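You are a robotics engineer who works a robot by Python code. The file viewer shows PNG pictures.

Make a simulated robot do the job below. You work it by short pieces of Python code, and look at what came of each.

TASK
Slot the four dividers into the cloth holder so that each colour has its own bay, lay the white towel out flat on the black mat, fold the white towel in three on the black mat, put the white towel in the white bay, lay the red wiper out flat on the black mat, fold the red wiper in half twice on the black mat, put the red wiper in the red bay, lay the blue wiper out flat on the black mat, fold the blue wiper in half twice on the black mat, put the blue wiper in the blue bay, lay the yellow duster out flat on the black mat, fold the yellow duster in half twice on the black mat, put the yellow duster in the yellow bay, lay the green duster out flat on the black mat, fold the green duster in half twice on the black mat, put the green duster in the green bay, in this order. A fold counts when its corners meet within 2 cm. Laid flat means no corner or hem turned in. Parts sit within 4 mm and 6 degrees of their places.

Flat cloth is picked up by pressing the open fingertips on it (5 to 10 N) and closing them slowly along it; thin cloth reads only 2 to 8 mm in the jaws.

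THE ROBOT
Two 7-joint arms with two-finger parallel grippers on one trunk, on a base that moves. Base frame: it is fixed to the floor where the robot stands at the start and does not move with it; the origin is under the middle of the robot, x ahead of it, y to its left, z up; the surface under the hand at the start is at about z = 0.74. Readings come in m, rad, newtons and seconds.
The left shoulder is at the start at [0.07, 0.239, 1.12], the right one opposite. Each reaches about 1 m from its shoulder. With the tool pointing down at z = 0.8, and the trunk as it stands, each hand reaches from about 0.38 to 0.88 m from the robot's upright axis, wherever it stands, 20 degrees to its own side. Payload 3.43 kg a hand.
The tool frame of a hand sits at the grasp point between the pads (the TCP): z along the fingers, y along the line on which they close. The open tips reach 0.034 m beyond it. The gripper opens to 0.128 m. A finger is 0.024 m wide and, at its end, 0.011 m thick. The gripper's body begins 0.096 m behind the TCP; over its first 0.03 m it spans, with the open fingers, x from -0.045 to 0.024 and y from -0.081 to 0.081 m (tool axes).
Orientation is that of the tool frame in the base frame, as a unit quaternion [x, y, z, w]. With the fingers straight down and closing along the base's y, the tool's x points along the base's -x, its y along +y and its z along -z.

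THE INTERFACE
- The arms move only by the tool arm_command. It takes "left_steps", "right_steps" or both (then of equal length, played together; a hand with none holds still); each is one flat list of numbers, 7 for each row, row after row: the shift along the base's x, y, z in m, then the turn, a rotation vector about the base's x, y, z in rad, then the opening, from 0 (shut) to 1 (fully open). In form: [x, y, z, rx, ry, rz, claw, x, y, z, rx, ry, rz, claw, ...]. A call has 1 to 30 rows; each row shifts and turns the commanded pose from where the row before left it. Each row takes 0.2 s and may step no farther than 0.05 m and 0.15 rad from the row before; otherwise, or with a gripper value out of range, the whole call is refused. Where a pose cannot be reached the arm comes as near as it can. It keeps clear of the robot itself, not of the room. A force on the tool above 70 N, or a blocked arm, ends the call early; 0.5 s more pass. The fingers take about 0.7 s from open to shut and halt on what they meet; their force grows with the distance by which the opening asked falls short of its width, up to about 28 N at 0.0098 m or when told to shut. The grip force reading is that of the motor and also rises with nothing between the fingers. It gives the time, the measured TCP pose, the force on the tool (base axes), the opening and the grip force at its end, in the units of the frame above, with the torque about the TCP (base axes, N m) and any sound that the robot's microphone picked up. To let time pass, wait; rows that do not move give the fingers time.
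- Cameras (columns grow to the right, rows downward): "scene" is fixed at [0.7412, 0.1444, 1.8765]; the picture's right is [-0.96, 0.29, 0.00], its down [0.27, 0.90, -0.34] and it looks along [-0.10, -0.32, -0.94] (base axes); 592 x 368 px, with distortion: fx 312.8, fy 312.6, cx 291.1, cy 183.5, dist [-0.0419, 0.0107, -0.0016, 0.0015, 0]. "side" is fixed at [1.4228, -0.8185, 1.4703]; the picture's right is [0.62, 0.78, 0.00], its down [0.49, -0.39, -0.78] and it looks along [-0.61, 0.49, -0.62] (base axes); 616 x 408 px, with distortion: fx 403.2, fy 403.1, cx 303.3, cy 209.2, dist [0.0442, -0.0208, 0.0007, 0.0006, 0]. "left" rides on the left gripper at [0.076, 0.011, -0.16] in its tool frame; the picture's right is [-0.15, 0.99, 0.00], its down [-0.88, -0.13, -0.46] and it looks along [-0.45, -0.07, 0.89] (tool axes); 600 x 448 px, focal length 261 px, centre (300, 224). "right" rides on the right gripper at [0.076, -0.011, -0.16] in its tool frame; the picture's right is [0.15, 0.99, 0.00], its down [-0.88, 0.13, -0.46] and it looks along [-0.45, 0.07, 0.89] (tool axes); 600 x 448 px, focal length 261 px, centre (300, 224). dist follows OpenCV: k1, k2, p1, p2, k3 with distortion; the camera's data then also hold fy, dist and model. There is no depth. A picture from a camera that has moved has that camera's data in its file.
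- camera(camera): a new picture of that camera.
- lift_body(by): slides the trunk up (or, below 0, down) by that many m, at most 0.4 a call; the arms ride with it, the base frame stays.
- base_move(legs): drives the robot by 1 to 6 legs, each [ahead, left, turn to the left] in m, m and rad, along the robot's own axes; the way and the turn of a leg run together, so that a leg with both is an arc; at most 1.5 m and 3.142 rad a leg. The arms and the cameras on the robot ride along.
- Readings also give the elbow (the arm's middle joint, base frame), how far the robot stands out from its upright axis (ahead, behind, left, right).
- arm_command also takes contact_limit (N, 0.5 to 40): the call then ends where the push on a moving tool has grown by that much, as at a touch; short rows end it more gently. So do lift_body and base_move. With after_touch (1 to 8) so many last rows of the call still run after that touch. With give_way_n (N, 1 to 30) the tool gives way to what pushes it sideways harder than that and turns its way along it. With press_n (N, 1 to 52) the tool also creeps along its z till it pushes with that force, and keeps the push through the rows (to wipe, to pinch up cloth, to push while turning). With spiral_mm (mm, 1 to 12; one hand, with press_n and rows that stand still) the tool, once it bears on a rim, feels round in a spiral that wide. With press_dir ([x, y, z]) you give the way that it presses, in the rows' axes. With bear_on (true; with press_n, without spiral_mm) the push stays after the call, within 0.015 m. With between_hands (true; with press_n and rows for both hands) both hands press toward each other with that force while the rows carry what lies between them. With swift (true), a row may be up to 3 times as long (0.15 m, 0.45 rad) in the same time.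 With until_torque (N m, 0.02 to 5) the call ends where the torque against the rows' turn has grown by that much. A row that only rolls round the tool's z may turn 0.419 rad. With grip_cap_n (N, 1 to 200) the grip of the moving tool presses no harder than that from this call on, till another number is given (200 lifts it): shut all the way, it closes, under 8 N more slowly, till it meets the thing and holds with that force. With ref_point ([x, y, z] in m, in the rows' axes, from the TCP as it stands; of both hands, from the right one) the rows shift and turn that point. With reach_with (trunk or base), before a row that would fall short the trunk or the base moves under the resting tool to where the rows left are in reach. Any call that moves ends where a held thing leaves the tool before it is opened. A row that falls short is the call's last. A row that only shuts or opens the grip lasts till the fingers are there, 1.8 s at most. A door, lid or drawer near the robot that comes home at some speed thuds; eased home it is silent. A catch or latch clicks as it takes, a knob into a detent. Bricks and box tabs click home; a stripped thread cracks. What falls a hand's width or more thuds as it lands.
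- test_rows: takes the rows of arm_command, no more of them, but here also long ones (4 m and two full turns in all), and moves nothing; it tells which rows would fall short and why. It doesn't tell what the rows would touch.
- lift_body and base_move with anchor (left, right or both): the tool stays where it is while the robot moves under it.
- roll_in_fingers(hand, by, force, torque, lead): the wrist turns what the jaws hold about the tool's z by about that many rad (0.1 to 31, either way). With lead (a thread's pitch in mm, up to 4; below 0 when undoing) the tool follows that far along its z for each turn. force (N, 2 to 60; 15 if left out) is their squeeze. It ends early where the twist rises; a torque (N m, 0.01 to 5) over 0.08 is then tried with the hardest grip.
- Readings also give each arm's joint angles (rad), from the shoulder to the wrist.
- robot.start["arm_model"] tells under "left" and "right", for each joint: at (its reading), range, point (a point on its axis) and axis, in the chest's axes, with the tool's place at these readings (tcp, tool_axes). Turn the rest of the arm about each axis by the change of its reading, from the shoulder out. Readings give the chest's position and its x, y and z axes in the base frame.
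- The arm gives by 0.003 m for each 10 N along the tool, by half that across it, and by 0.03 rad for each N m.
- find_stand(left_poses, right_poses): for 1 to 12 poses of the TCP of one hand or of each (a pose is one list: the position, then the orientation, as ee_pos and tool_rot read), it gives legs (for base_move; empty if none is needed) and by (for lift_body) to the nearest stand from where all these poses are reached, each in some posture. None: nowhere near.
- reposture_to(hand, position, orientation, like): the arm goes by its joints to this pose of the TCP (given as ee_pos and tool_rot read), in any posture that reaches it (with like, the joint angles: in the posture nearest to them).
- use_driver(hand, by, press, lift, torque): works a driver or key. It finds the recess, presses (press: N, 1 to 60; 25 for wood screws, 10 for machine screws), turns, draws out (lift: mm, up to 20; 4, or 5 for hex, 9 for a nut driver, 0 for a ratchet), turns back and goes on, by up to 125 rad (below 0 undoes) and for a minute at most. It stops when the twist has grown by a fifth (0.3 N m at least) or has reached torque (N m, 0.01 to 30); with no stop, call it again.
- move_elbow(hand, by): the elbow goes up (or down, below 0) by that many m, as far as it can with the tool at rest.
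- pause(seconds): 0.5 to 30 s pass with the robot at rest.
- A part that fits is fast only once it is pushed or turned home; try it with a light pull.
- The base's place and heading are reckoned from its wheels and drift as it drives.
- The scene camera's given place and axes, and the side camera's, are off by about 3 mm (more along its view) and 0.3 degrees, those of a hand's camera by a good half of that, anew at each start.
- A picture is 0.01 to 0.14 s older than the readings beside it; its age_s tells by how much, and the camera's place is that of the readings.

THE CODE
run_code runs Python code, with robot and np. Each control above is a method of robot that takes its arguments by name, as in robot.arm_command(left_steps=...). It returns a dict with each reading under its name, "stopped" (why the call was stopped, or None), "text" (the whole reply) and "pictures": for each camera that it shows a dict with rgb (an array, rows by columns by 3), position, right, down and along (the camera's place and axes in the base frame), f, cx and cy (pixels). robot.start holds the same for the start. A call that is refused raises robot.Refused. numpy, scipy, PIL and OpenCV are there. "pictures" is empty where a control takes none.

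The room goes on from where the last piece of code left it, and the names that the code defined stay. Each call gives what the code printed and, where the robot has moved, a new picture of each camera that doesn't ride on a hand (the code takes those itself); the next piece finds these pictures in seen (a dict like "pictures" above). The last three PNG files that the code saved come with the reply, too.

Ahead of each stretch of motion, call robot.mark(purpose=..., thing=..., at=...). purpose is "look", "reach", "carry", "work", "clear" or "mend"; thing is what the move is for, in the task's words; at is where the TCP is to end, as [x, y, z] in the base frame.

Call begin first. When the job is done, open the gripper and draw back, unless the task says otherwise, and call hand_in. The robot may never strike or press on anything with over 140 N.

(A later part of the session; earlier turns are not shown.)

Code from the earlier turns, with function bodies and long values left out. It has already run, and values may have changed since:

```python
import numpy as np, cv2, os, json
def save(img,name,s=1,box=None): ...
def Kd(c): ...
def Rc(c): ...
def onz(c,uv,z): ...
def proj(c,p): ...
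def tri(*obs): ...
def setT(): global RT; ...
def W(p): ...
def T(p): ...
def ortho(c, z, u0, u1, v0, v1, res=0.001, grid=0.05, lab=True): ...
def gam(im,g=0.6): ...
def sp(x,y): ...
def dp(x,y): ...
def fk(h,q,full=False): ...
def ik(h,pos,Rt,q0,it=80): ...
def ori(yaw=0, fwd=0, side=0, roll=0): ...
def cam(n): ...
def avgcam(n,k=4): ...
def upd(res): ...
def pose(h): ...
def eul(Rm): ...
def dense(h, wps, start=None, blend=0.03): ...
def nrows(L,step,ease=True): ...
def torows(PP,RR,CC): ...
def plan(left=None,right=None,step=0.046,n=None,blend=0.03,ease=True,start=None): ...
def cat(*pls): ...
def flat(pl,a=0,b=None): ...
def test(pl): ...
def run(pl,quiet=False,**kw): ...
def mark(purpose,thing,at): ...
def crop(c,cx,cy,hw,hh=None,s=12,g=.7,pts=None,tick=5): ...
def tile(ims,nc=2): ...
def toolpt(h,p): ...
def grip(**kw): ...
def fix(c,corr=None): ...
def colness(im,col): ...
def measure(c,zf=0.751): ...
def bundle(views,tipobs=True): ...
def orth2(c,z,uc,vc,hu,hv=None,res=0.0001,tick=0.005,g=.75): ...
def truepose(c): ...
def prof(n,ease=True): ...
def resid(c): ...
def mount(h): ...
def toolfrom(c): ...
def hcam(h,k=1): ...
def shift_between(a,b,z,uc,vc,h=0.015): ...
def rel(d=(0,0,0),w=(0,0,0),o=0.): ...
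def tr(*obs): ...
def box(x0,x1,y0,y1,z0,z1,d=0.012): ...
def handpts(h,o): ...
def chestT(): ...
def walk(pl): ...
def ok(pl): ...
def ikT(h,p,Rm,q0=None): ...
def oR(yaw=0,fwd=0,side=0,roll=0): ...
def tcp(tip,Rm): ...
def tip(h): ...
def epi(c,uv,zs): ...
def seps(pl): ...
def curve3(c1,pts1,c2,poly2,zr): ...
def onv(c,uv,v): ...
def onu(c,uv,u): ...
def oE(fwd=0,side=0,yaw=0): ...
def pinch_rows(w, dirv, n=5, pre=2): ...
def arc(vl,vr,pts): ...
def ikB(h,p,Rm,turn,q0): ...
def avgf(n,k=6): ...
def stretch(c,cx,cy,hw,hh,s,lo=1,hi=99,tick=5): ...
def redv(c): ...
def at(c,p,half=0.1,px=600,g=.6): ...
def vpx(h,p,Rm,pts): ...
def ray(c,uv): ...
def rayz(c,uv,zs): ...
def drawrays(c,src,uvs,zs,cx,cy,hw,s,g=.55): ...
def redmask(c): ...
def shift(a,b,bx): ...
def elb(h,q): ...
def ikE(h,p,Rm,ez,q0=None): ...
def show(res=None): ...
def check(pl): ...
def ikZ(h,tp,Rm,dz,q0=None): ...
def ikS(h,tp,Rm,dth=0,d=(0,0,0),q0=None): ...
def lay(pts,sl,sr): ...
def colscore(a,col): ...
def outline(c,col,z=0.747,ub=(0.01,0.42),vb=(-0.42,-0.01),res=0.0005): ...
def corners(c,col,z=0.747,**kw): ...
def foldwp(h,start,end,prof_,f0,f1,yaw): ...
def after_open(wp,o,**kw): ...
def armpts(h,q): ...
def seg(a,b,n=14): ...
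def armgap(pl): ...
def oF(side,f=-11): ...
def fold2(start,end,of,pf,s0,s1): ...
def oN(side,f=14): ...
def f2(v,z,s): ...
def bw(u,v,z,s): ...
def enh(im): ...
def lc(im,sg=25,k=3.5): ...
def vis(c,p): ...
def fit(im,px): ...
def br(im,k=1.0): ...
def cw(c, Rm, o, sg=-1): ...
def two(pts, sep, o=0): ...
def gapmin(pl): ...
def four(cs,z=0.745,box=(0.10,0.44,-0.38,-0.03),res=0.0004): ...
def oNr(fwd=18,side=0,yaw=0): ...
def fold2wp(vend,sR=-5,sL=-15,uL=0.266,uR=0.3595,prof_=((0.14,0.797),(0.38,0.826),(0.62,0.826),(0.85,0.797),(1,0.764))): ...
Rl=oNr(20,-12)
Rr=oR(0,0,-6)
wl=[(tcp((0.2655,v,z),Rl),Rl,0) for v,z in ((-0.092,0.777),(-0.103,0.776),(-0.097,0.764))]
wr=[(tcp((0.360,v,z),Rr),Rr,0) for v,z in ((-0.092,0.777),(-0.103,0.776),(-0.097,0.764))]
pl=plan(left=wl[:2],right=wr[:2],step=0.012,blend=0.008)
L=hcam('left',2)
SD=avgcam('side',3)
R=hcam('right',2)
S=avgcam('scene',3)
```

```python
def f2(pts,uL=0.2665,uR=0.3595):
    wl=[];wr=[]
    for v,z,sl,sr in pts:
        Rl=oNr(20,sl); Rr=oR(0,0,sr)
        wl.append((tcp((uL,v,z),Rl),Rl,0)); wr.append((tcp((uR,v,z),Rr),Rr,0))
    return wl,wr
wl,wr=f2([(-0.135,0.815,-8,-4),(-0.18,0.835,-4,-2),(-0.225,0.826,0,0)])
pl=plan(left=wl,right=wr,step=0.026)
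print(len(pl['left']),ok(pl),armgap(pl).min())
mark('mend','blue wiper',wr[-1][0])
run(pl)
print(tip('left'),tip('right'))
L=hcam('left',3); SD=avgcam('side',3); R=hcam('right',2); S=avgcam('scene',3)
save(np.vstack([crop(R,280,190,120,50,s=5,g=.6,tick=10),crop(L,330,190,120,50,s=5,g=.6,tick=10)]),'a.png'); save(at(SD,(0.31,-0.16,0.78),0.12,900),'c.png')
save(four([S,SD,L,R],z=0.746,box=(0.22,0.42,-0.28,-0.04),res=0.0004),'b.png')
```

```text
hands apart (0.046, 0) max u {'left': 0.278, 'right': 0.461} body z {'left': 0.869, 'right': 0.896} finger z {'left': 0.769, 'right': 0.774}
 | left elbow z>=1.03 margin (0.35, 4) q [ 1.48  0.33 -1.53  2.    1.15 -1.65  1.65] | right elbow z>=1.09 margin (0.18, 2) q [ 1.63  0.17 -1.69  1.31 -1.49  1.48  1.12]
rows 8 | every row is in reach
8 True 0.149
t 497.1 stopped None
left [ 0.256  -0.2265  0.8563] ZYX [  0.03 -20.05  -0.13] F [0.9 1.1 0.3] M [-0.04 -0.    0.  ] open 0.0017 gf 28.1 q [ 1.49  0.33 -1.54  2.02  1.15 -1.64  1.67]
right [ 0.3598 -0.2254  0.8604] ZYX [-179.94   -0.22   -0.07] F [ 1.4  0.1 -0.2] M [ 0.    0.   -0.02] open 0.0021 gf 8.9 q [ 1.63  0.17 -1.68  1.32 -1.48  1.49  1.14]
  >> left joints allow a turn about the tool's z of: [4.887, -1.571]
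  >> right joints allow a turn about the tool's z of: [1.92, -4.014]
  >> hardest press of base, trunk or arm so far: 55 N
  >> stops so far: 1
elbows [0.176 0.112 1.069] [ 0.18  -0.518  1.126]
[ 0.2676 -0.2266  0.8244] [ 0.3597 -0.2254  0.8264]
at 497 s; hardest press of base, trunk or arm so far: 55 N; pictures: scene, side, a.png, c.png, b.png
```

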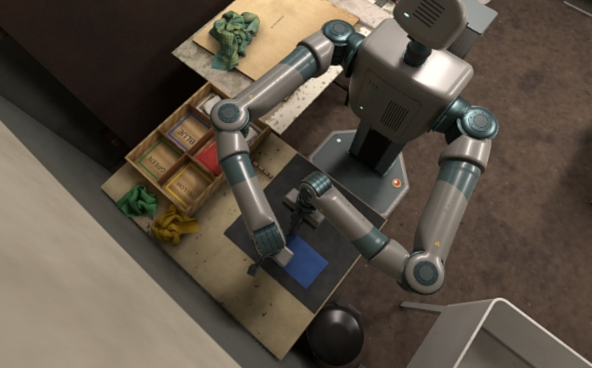

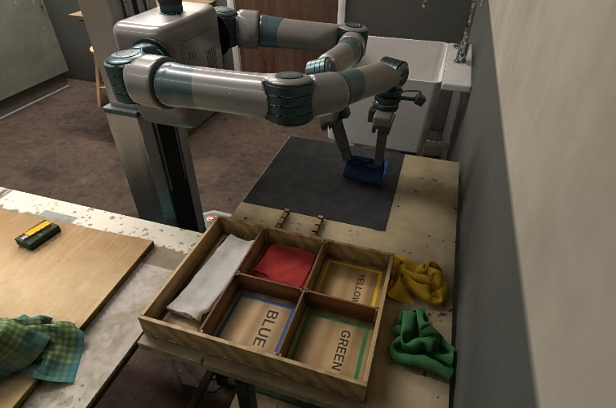

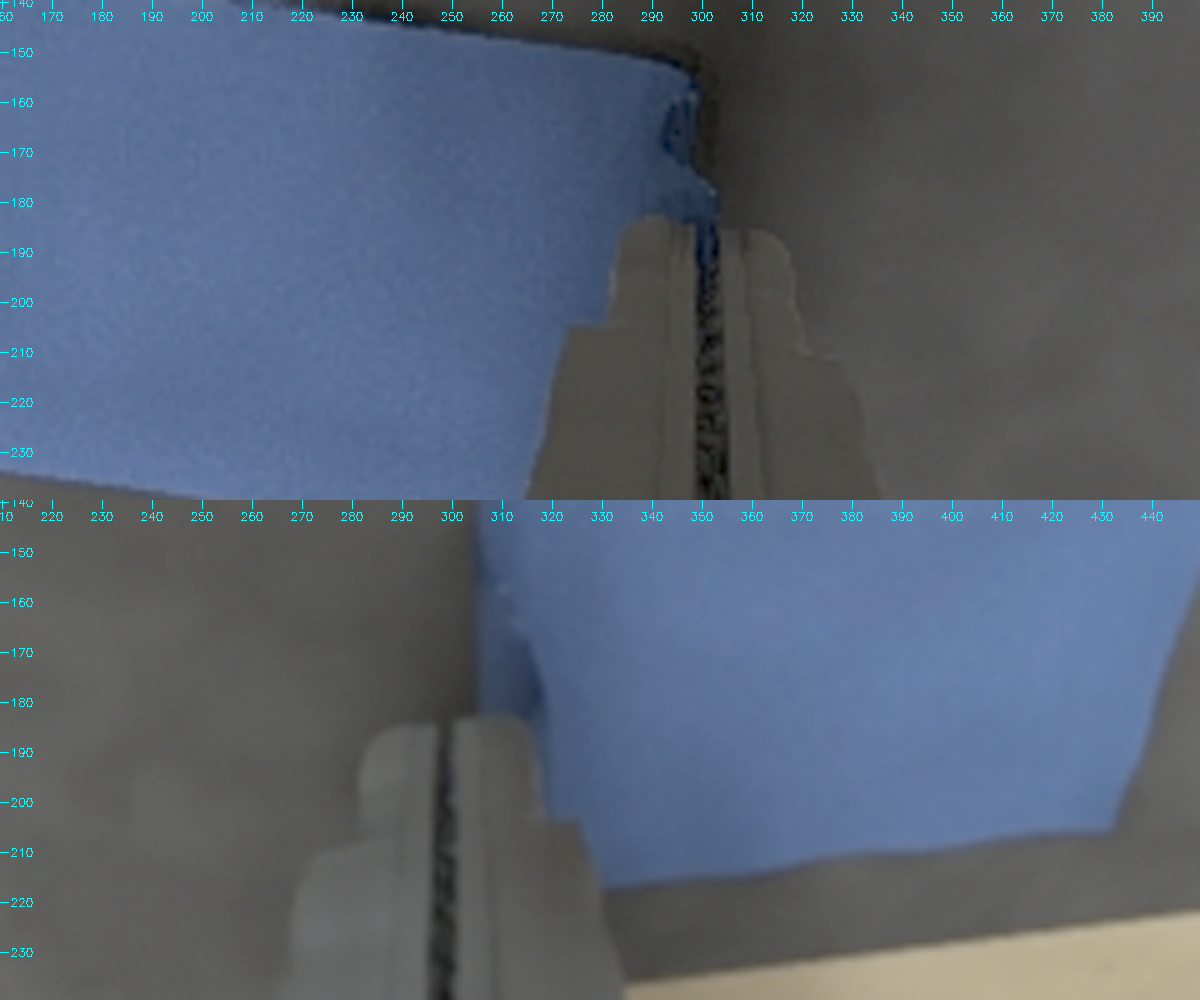

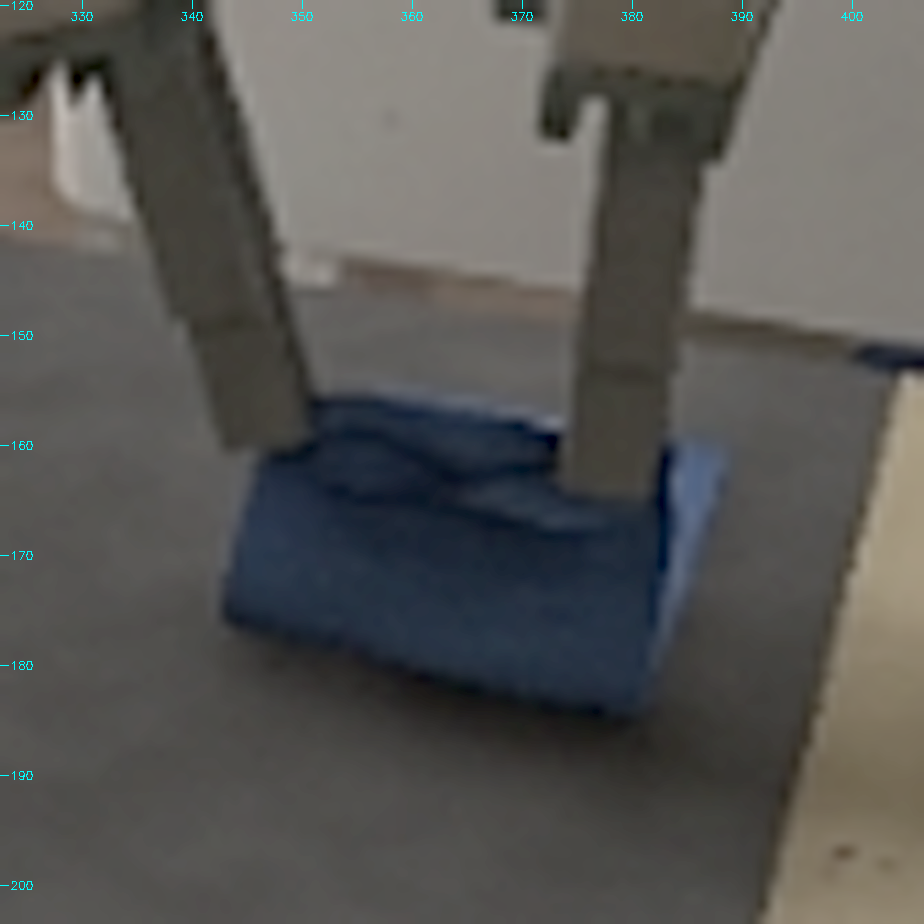

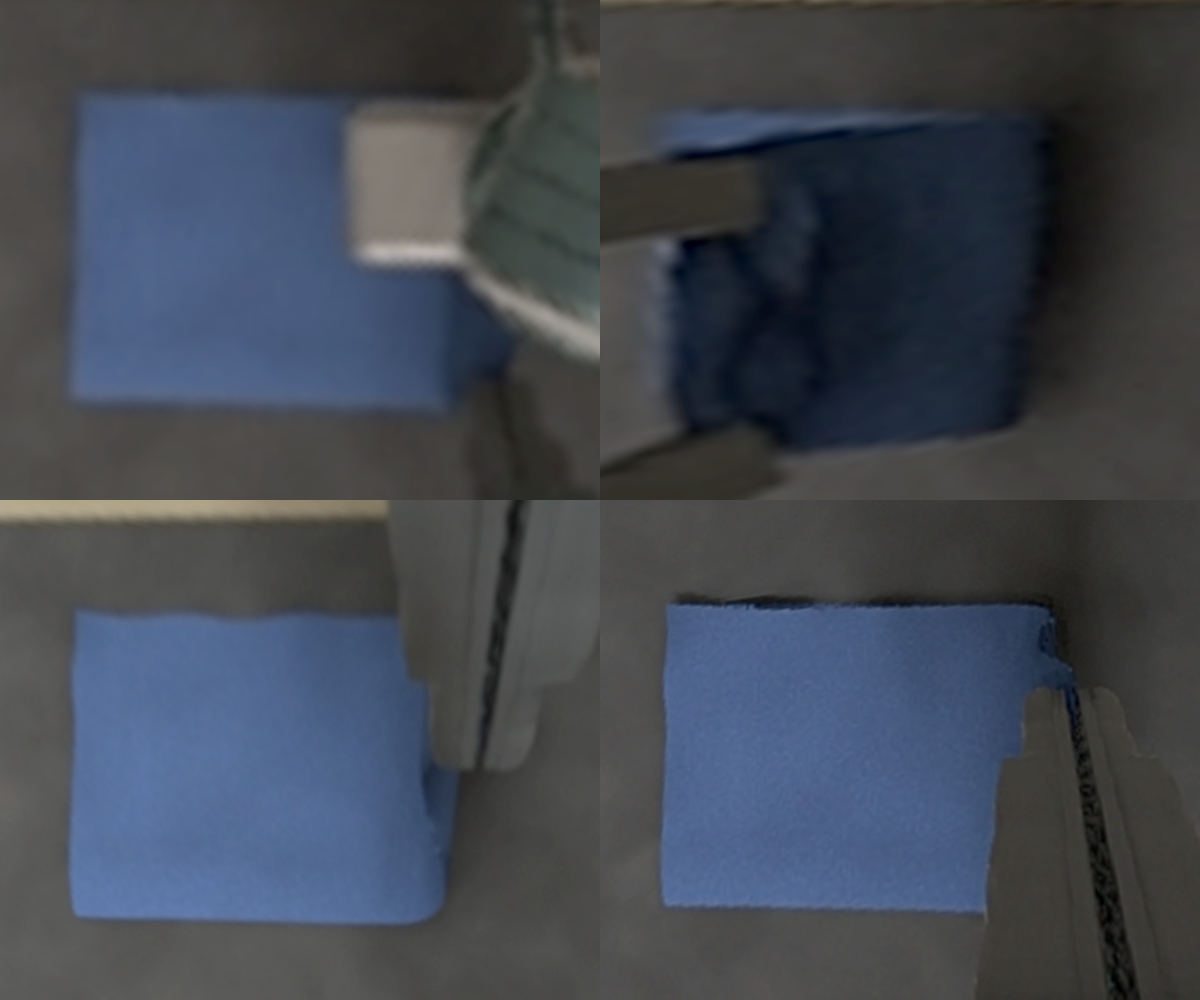

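```python
wl,wr=f2([(-0.185,0.822,-3,-1.5),(-0.148,0.809,-7,-3.5),(-0.116,0.786,-11,-5.5),(-0.098,0.765,-14,-8)],uL=0.266,uR=0.3605)
pl=plan(left=wl,right=wr,step=0.022)
print(len(pl['left']),ok(pl),armgap(pl).min())
mark('work','blue wiper',wr[-1][0])
run(pl)
print(tip('left'),tip('right'))
L=hcam('left',3); SD=avgcam('side',3); R=hcam('right',2); S=avgcam('scene',3)
save(np.vstack([crop(R,330,185,90,35,s=7,g=.6,tick=10),crop(L,270,185,90,35,s=7,g=.6,tick=10)]),'a.png'); save(at(SD,(0.31,-0.14,0.76),0.12,900),'c.png')
save(four([S,SD,L,R],z=0.749,box=(0.22,0.42,-0.24,0.0),res=0.0004),'b.png')
```

```text
hands apart (0.045, 9) max u {'left': 0.279, 'right': 0.461} body z {'left': 0.854, 'right': 0.882} finger z {'left': 0.757, 'right': 0.763}
 | left elbow z>=1.02 margin (0.35, 4) q [ 1.31  0.8  -1.52  2.16  1.06 -1.25  1.37] | right elbow z>=1.08 margin (0.14, 2) q [ 1.54 -0.27 -1.77  0.79 -1.53  1.53  1.05]
rows 9 | every row is in reach
9 True 0.149
t 499.4 stopped None
left [ 0.2525 -0.0892  0.7968] ZYX [ -0.21 -19.8  -14.08] F [ 1.1 -0.9  0.5] M [ 0.03 -0.02  0.02] open 0.0017 gf 27.5 q [ 1.3   0.8  -1.51  2.17  1.05 -1.26  1.37]
right [ 0.3595 -0.0937  0.7989] ZYX [179.94   0.45   7.68] F [-0.1 -0.4  0.6] M [-0.02  0.06  0.  ] open 0.0021 gf 9.5 q [ 1.54 -0.25 -1.77  0.84 -1.54  1.52  1.08]
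  >> left joints allow a turn about the tool's z of: [4.887, -1.745]
  >> right joints allow a turn about the tool's z of: [1.92, -4.014]
  >> hardest press of base, trunk or arm so far: 55 N
  >> stops so far: 1
elbows [0.073 0.289 1.019] [ 0.165 -0.341  1.086]
[ 0.2636 -0.0975  0.7658] [ 0.3598 -0.0982  0.7652]
at 499 s; hardest press of base, trunk or arm so far: 55 N; pictures: scene, side, a.png, c.png, b.png
```

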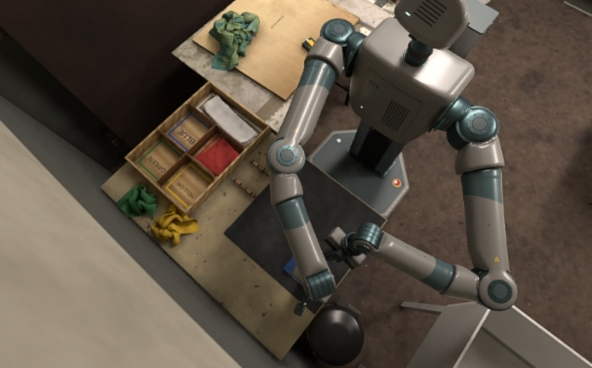

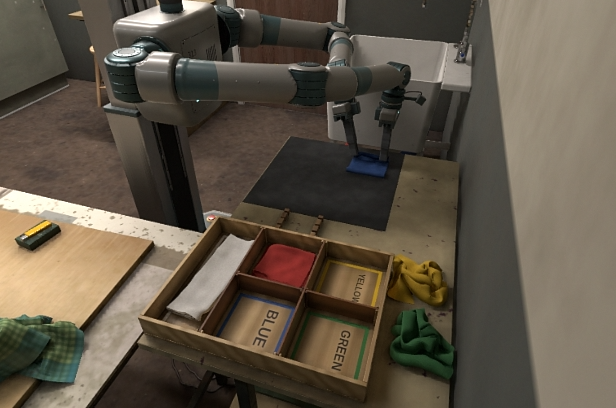

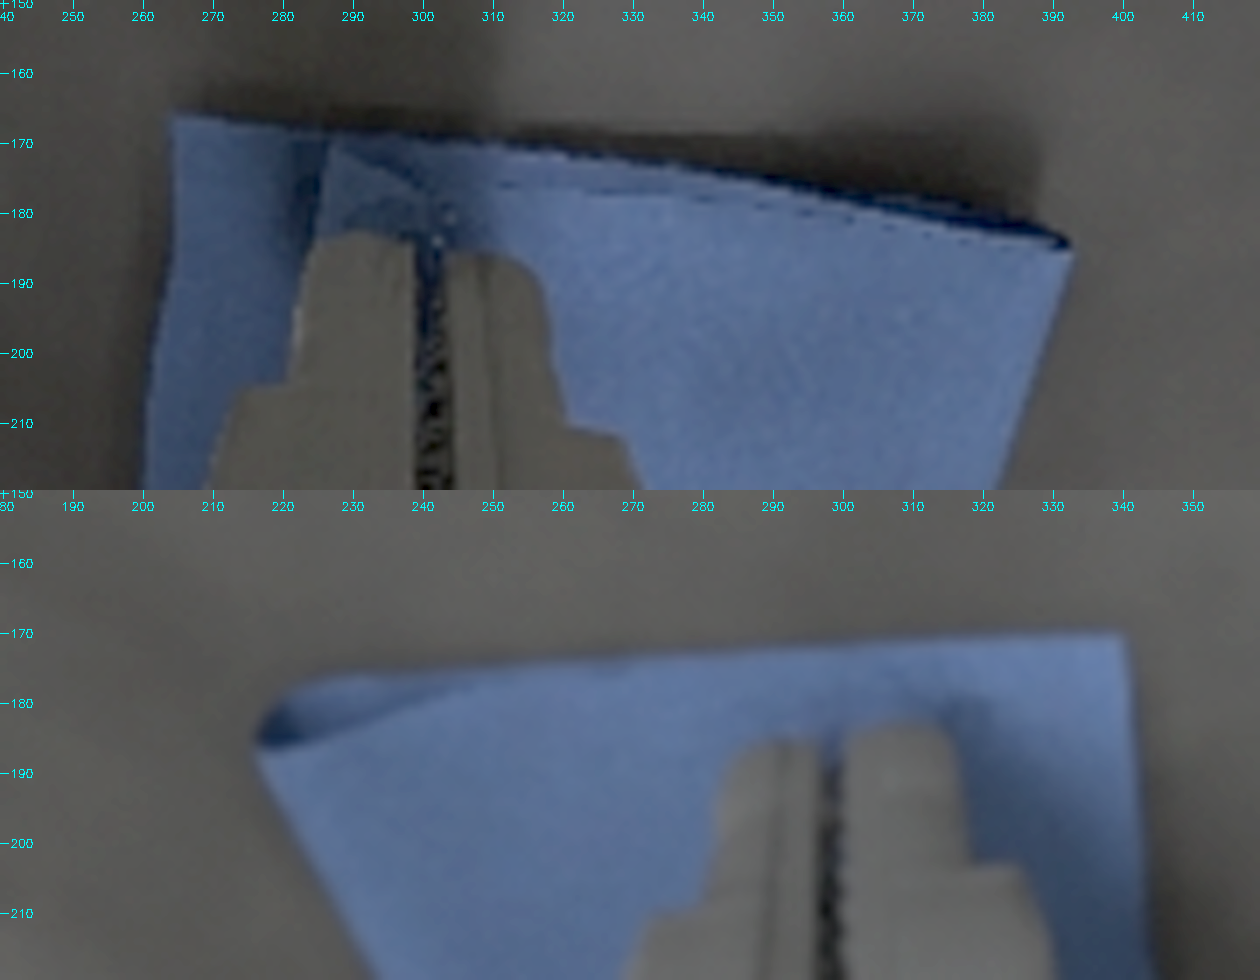

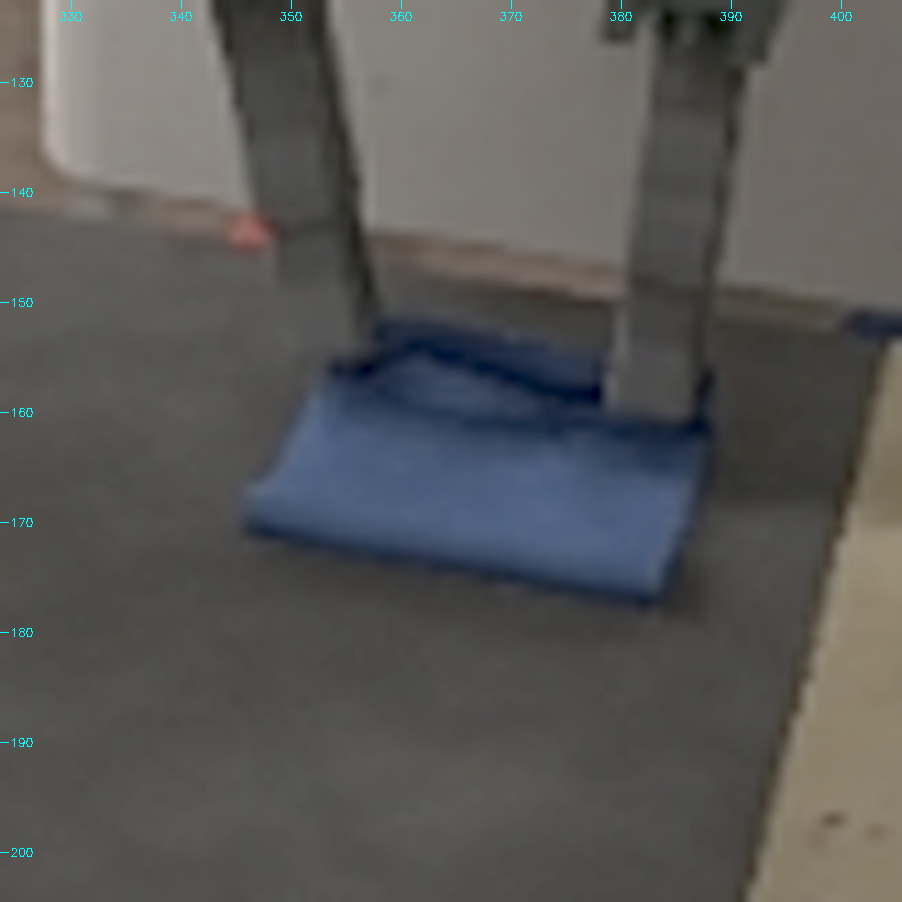

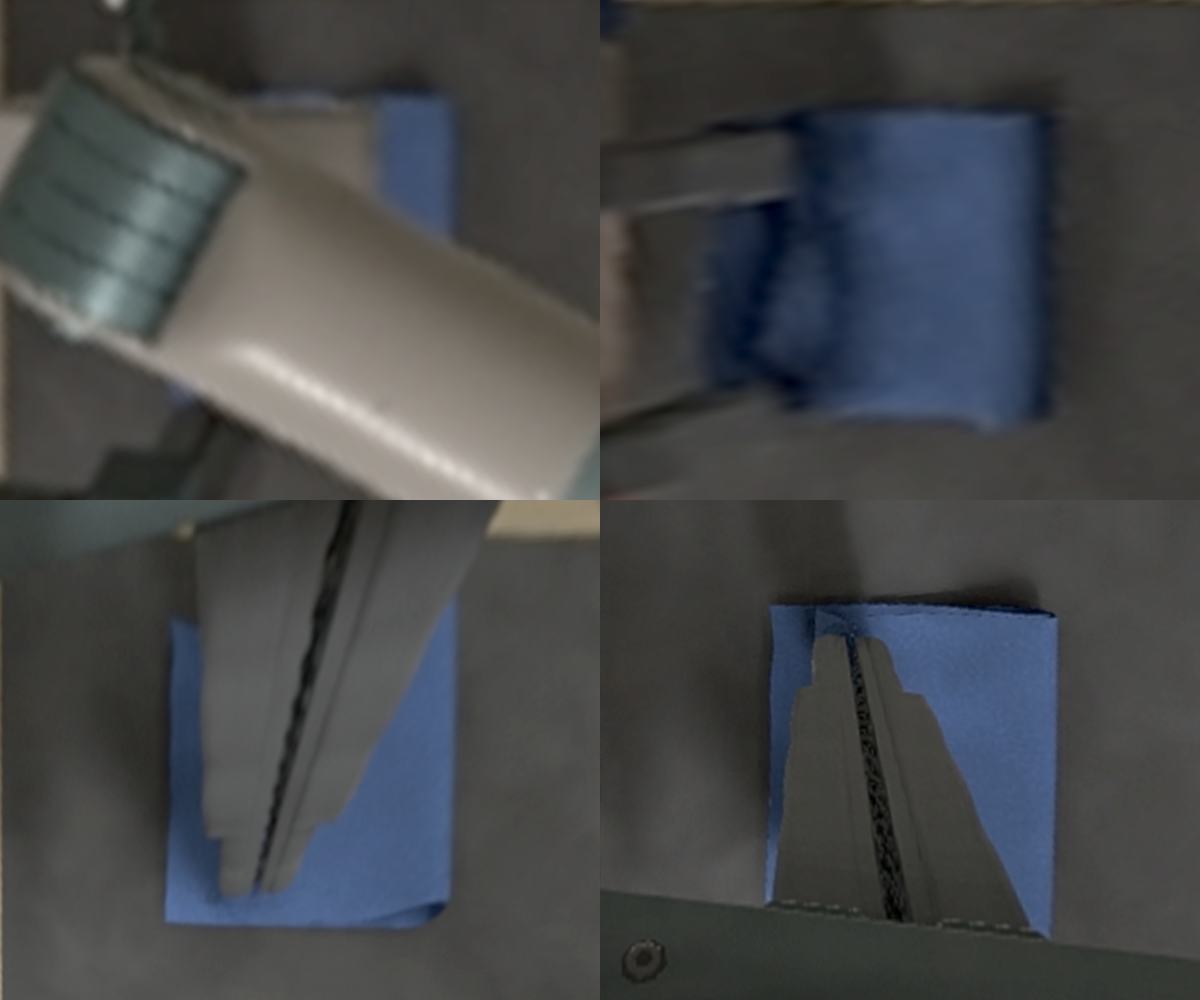

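```python
wl,wr=f2([(-0.135,0.812,-8,-4),(-0.18,0.832,-4,-2),(-0.222,0.826,0,0)],uL=0.266,uR=0.360)
p1=plan(left=wl,right=wr,step=0.03)
print(len(p1['left']),ok(p1))
mark('mend','blue wiper',wr[-1][0])
run(p1,quiet=True)
wl,wr=f2([(-0.19,0.820,-3,-2),(-0.160,0.802,-8,-5),(-0.136,0.781,-13,-8),(-0.118,0.766,-16,-10)],uL=0.266,uR=0.3605)
pl=plan(left=wl,right=wr,step=0.018)
print(len(pl['left']),ok(pl),armgap(pl).min())
mark('work','blue wiper',wr[-1][0])
run(pl)
print(tip('left'),tip('right'))
L=hcam('left',3); SD=avgcam('side',3); R=hcam('right',2); S=avgcam('scene',3)
save(np.vstack([crop(R,320,185,90,35,s=7,g=.6,tick=10),crop(L,280,185,90,35,s=7,g=.6,tick=10)]),'a.png'); save(at(SD,(0.31,-0.14,0.76),0.12,900),'c.png')
save(four([S,SD,L,R],z=0.749,box=(0.22,0.42,-0.24,0.0),res=0.0004),'b.png')
```

```text
hands apart (0.045, 0) max u {'left': 0.278, 'right': 0.46} body z {'left': 0.855, 'right': 0.883} finger z {'left': 0.758, 'right': 0.763}
 | left elbow z>=1.02 margin (0.35, 4) q [ 1.48  0.34 -1.54  2.01  1.15 -1.65  1.65] | right elbow z>=1.08 margin (0.15, 2) q [ 1.62  0.16 -1.68  1.3  -1.49  1.48  1.12]
rows 7 | every row is in reach
7 True
hands apart (0.043, 9) max u {'left': 0.279, 'right': 0.461} body z {'left': 0.852, 'right': 0.88} finger z {'left': 0.758, 'right': 0.763}
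 | left elbow z>=1.02 margin (0.36, 4) q [ 1.3   0.77 -1.5   2.15  1.05 -1.23  1.38] | right elbow z>=1.09 margin (0.17, 2) q [ 1.55 -0.24 -1.79  0.84 -1.52  1.55  1.06]
rows 9 | every row is in reach
9 True 0.15
t 503.7 stopped None
left [ 0.2573 -0.108   0.7979] ZYX [  0.12 -19.93 -16.14] F [ 0.3 -0.9  0. ] M [-0.04 -0.01 -0.02] open 0.0017 gf 27.9 q [ 1.3   0.78 -1.5   2.16  1.05 -1.24  1.38]
right [ 0.3607 -0.1113  0.7997] ZYX [179.84   0.06   9.83] F [0.  0.2 0.1] M [-0.03 -0.01  0.  ] open 0.0021 gf 8.9 q [ 1.55 -0.23 -1.79  0.86 -1.53  1.54  1.08]
  >> left joints allow a turn about the tool's z of: [4.887, -2.269]
  >> right joints allow a turn about the tool's z of: [1.92, -4.014]
  >> hardest press of base, trunk or arm so far: 55 N
  >> stops so far: 1
elbows [0.08  0.279 1.016] [ 0.17 -0.35  1.09]
[ 0.2685 -0.1174  0.7672] [ 0.3607 -0.1171  0.7662]
at 504 s; hardest press of base, trunk or arm so far: 55 N; pictures: scene, side, a.png, c.png, b.png
```

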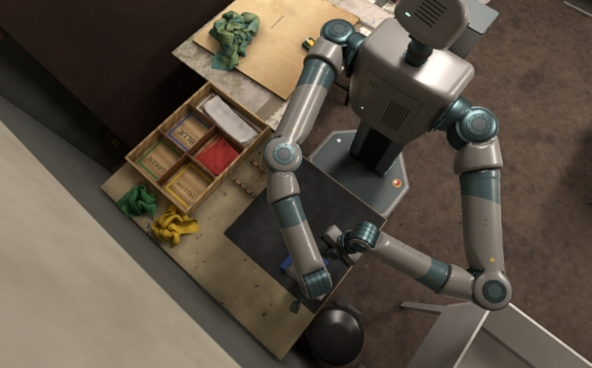

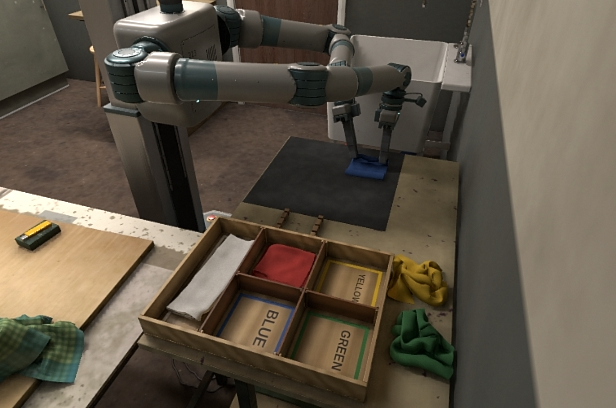

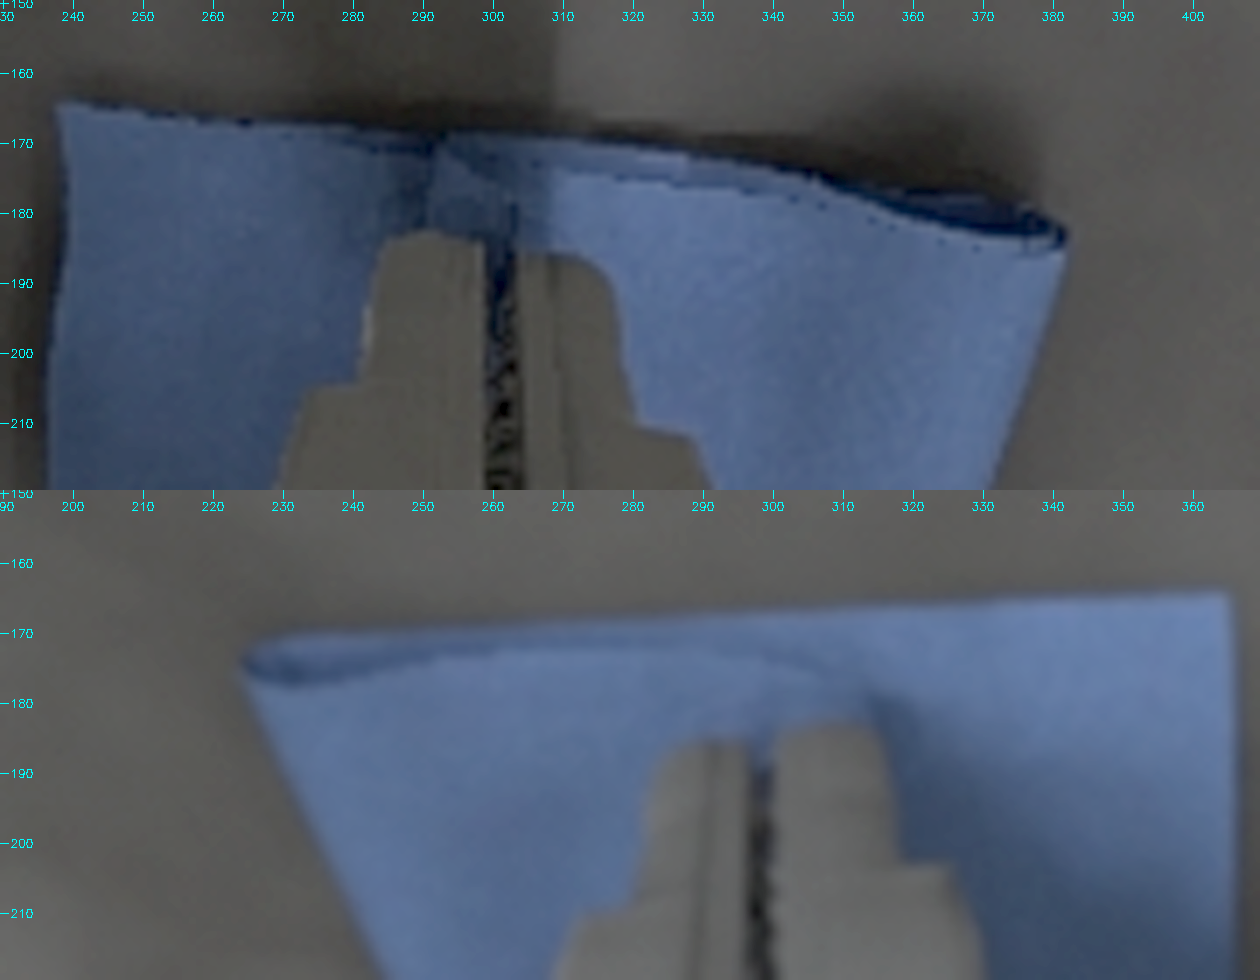

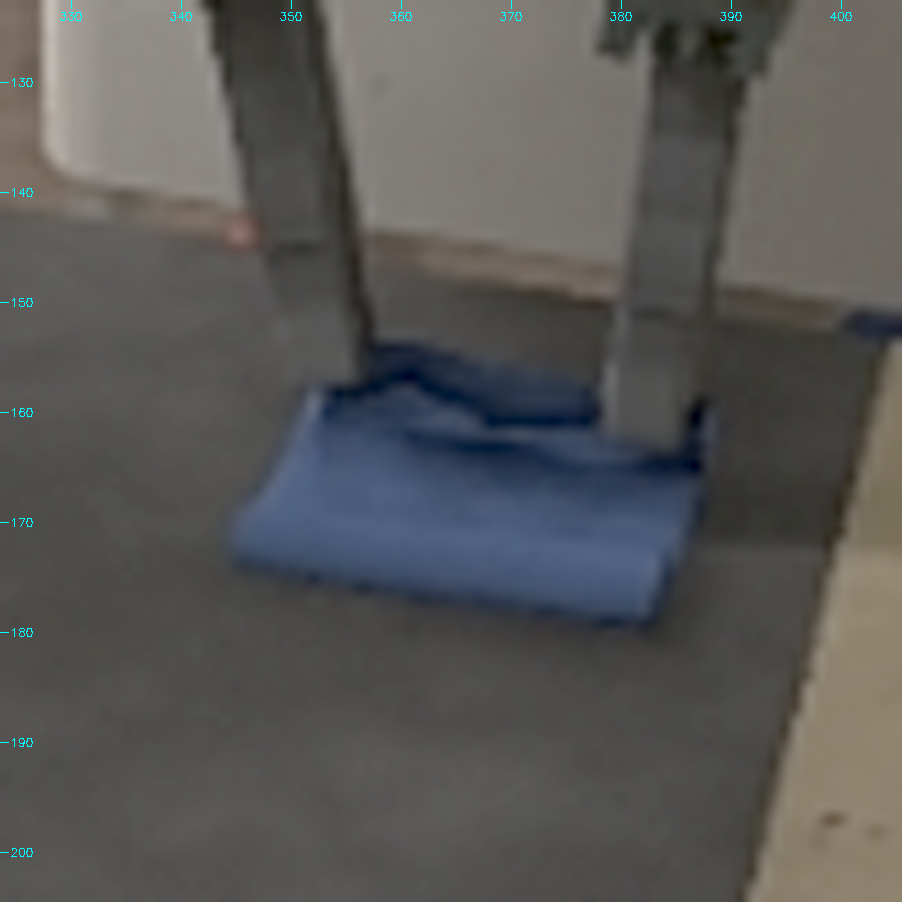

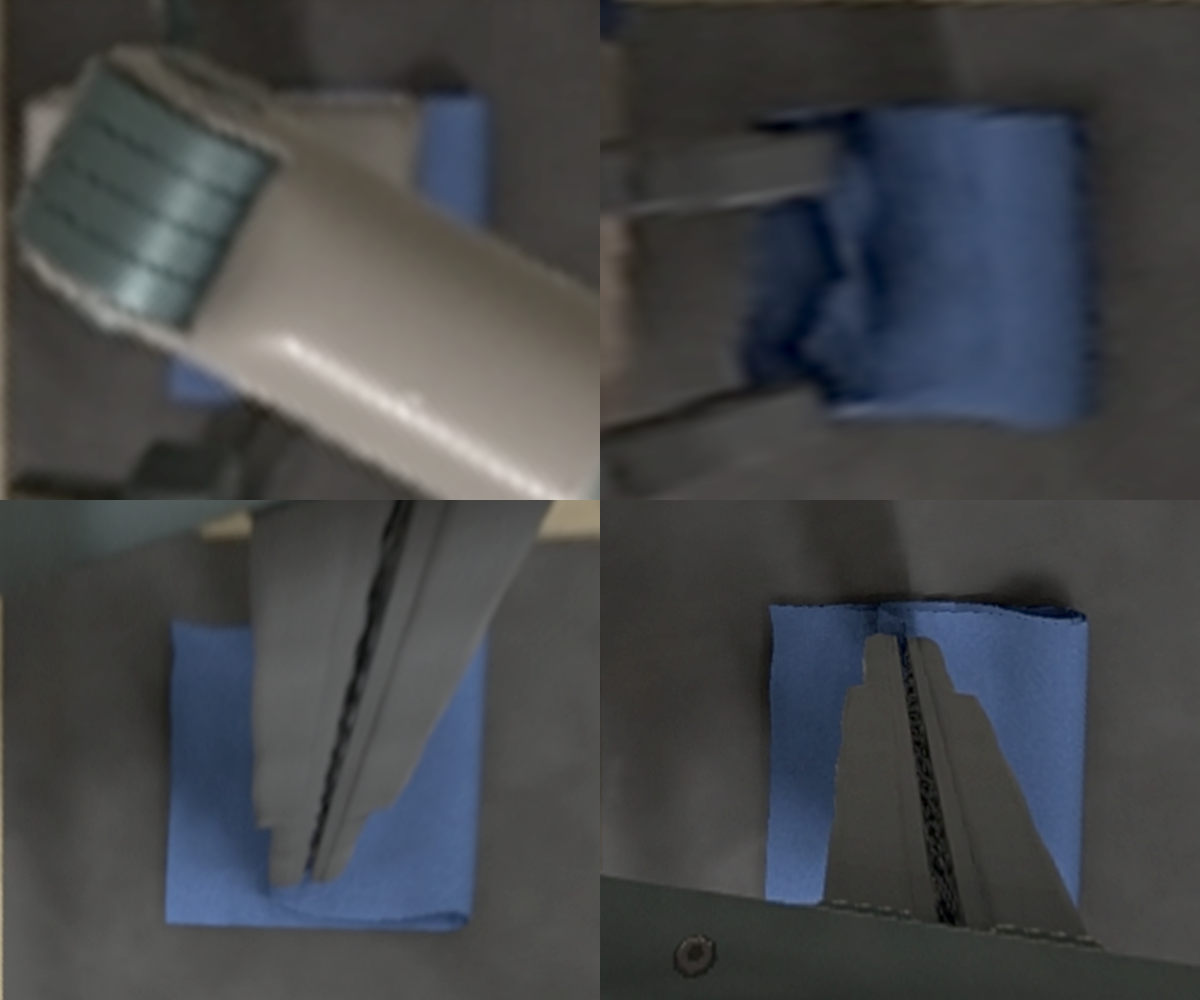

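```python
wl,wr=f2([(-0.093,0.7635,-16,-10)],uL=0.2655,uR=0.3605)
p1=plan(left=wl,right=wr,step=0.012)
print(len(p1['left']),ok(p1))
mark('work','blue wiper',wr[-1][0])
run(p1,quiet=True)
R=hcam('right',1);L=hcam('left',1)
a0=np.vstack([crop(R,320,185,90,35,s=7,g=.6,tick=10),crop(L,280,185,90,35,s=7,g=.6,tick=10)])
wl,wr=f2([(-0.083,0.772,-16,-9),(-0.072,0.80,-14,-4)],uL=0.2655,uR=0.3605)
wl=[(p,Rm,0.018) for p,Rm,o in wl]; wr=[(p,Rm,0.018) for p,Rm,o in wr]
pl=after_open(dict(left=wl,right=wr),0.018,step=0.02)
print(len(pl['left']),ok(pl))
mark('clear','blue wiper',wr[-1][0])
run(pl)
L=hcam('left',3); SD=avgcam('side',3); R=hcam('right',2); S=avgcam('scene',3)
save(np.vstack([a0,crop(R,340,185,90,35,s=7,g=.6,tick=10)]),'a.png'); save(at(SD,(0.31,-0.14,0.76),0.12,900),'c.png')
save(four([S,SD,L,R],z=0.749,box=(0.22,0.42,-0.24,0.0),res=0.0004),'b.png')
```

```text
hands apart (0.041, 0) max u {'left': 0.281, 'right': 0.461} body z {'left': 0.849, 'right': 0.877} finger z {'left': 0.756, 'right': 0.761}
 | left elbow z>=1.02 margin (0.36, 4) q [ 1.29  0.83 -1.5   2.16  1.06 -1.21  1.33] | right elbow z>=1.08 margin (0.09, 2) q [ 1.53 -0.31 -1.79  0.72 -1.53  1.55  1.02]
rows 3 | every row is in reach
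3 True
hands apart (0.043, 1) max u {'left': 0.279, 'right': 0.461} body z {'left': 0.848, 'right': 0.876} finger z {'left': 0.752, 'right': 0.759}
 | right elbow z>=1.08 margin (0.09, 2) q [ 1.58 -0.27 -1.73  0.78 -1.49  1.52  1.05] | left elbow z>=1.02 margin (0.33, 4) q [ 1.35  0.86 -1.47  2.18  1.14 -1.28  1.31]
rows 4 | every row is in reach
4 True
t 507.4 stopped None
left [ 0.2533 -0.0662  0.8317] ZYX [  0.04 -19.95 -13.94] F [ 0.3 -0.3  0.2] M [ 0.01  0.03 -0.02] open 0.0178 gf 0.0 q [ 1.37  0.87 -1.48  2.2   1.14 -1.28  1.33]
right [ 0.3627 -0.0701  0.8341] ZYX [179.99   0.04   3.84] F [-0.8 -0.4  0.2] M [0.05 0.02 0.  ] open 0.018 gf 0.0 q [ 1.58 -0.26 -1.72  0.8  -1.49  1.52  1.06]
  >> left joints allow a turn about the tool's z of: [4.712, -1.745]
  >> right joints allow a turn about the tool's z of: [1.92, -4.014]
  >> hardest press of base, trunk or arm so far: 55 N
  >> stops so far: 1
elbows [0.06  0.309 1.044] [ 0.165 -0.332  1.102]
at 507 s; hardest press of base, trunk or arm so far: 55 N; pictures: scene, side, a.png, c.png, b.png
```

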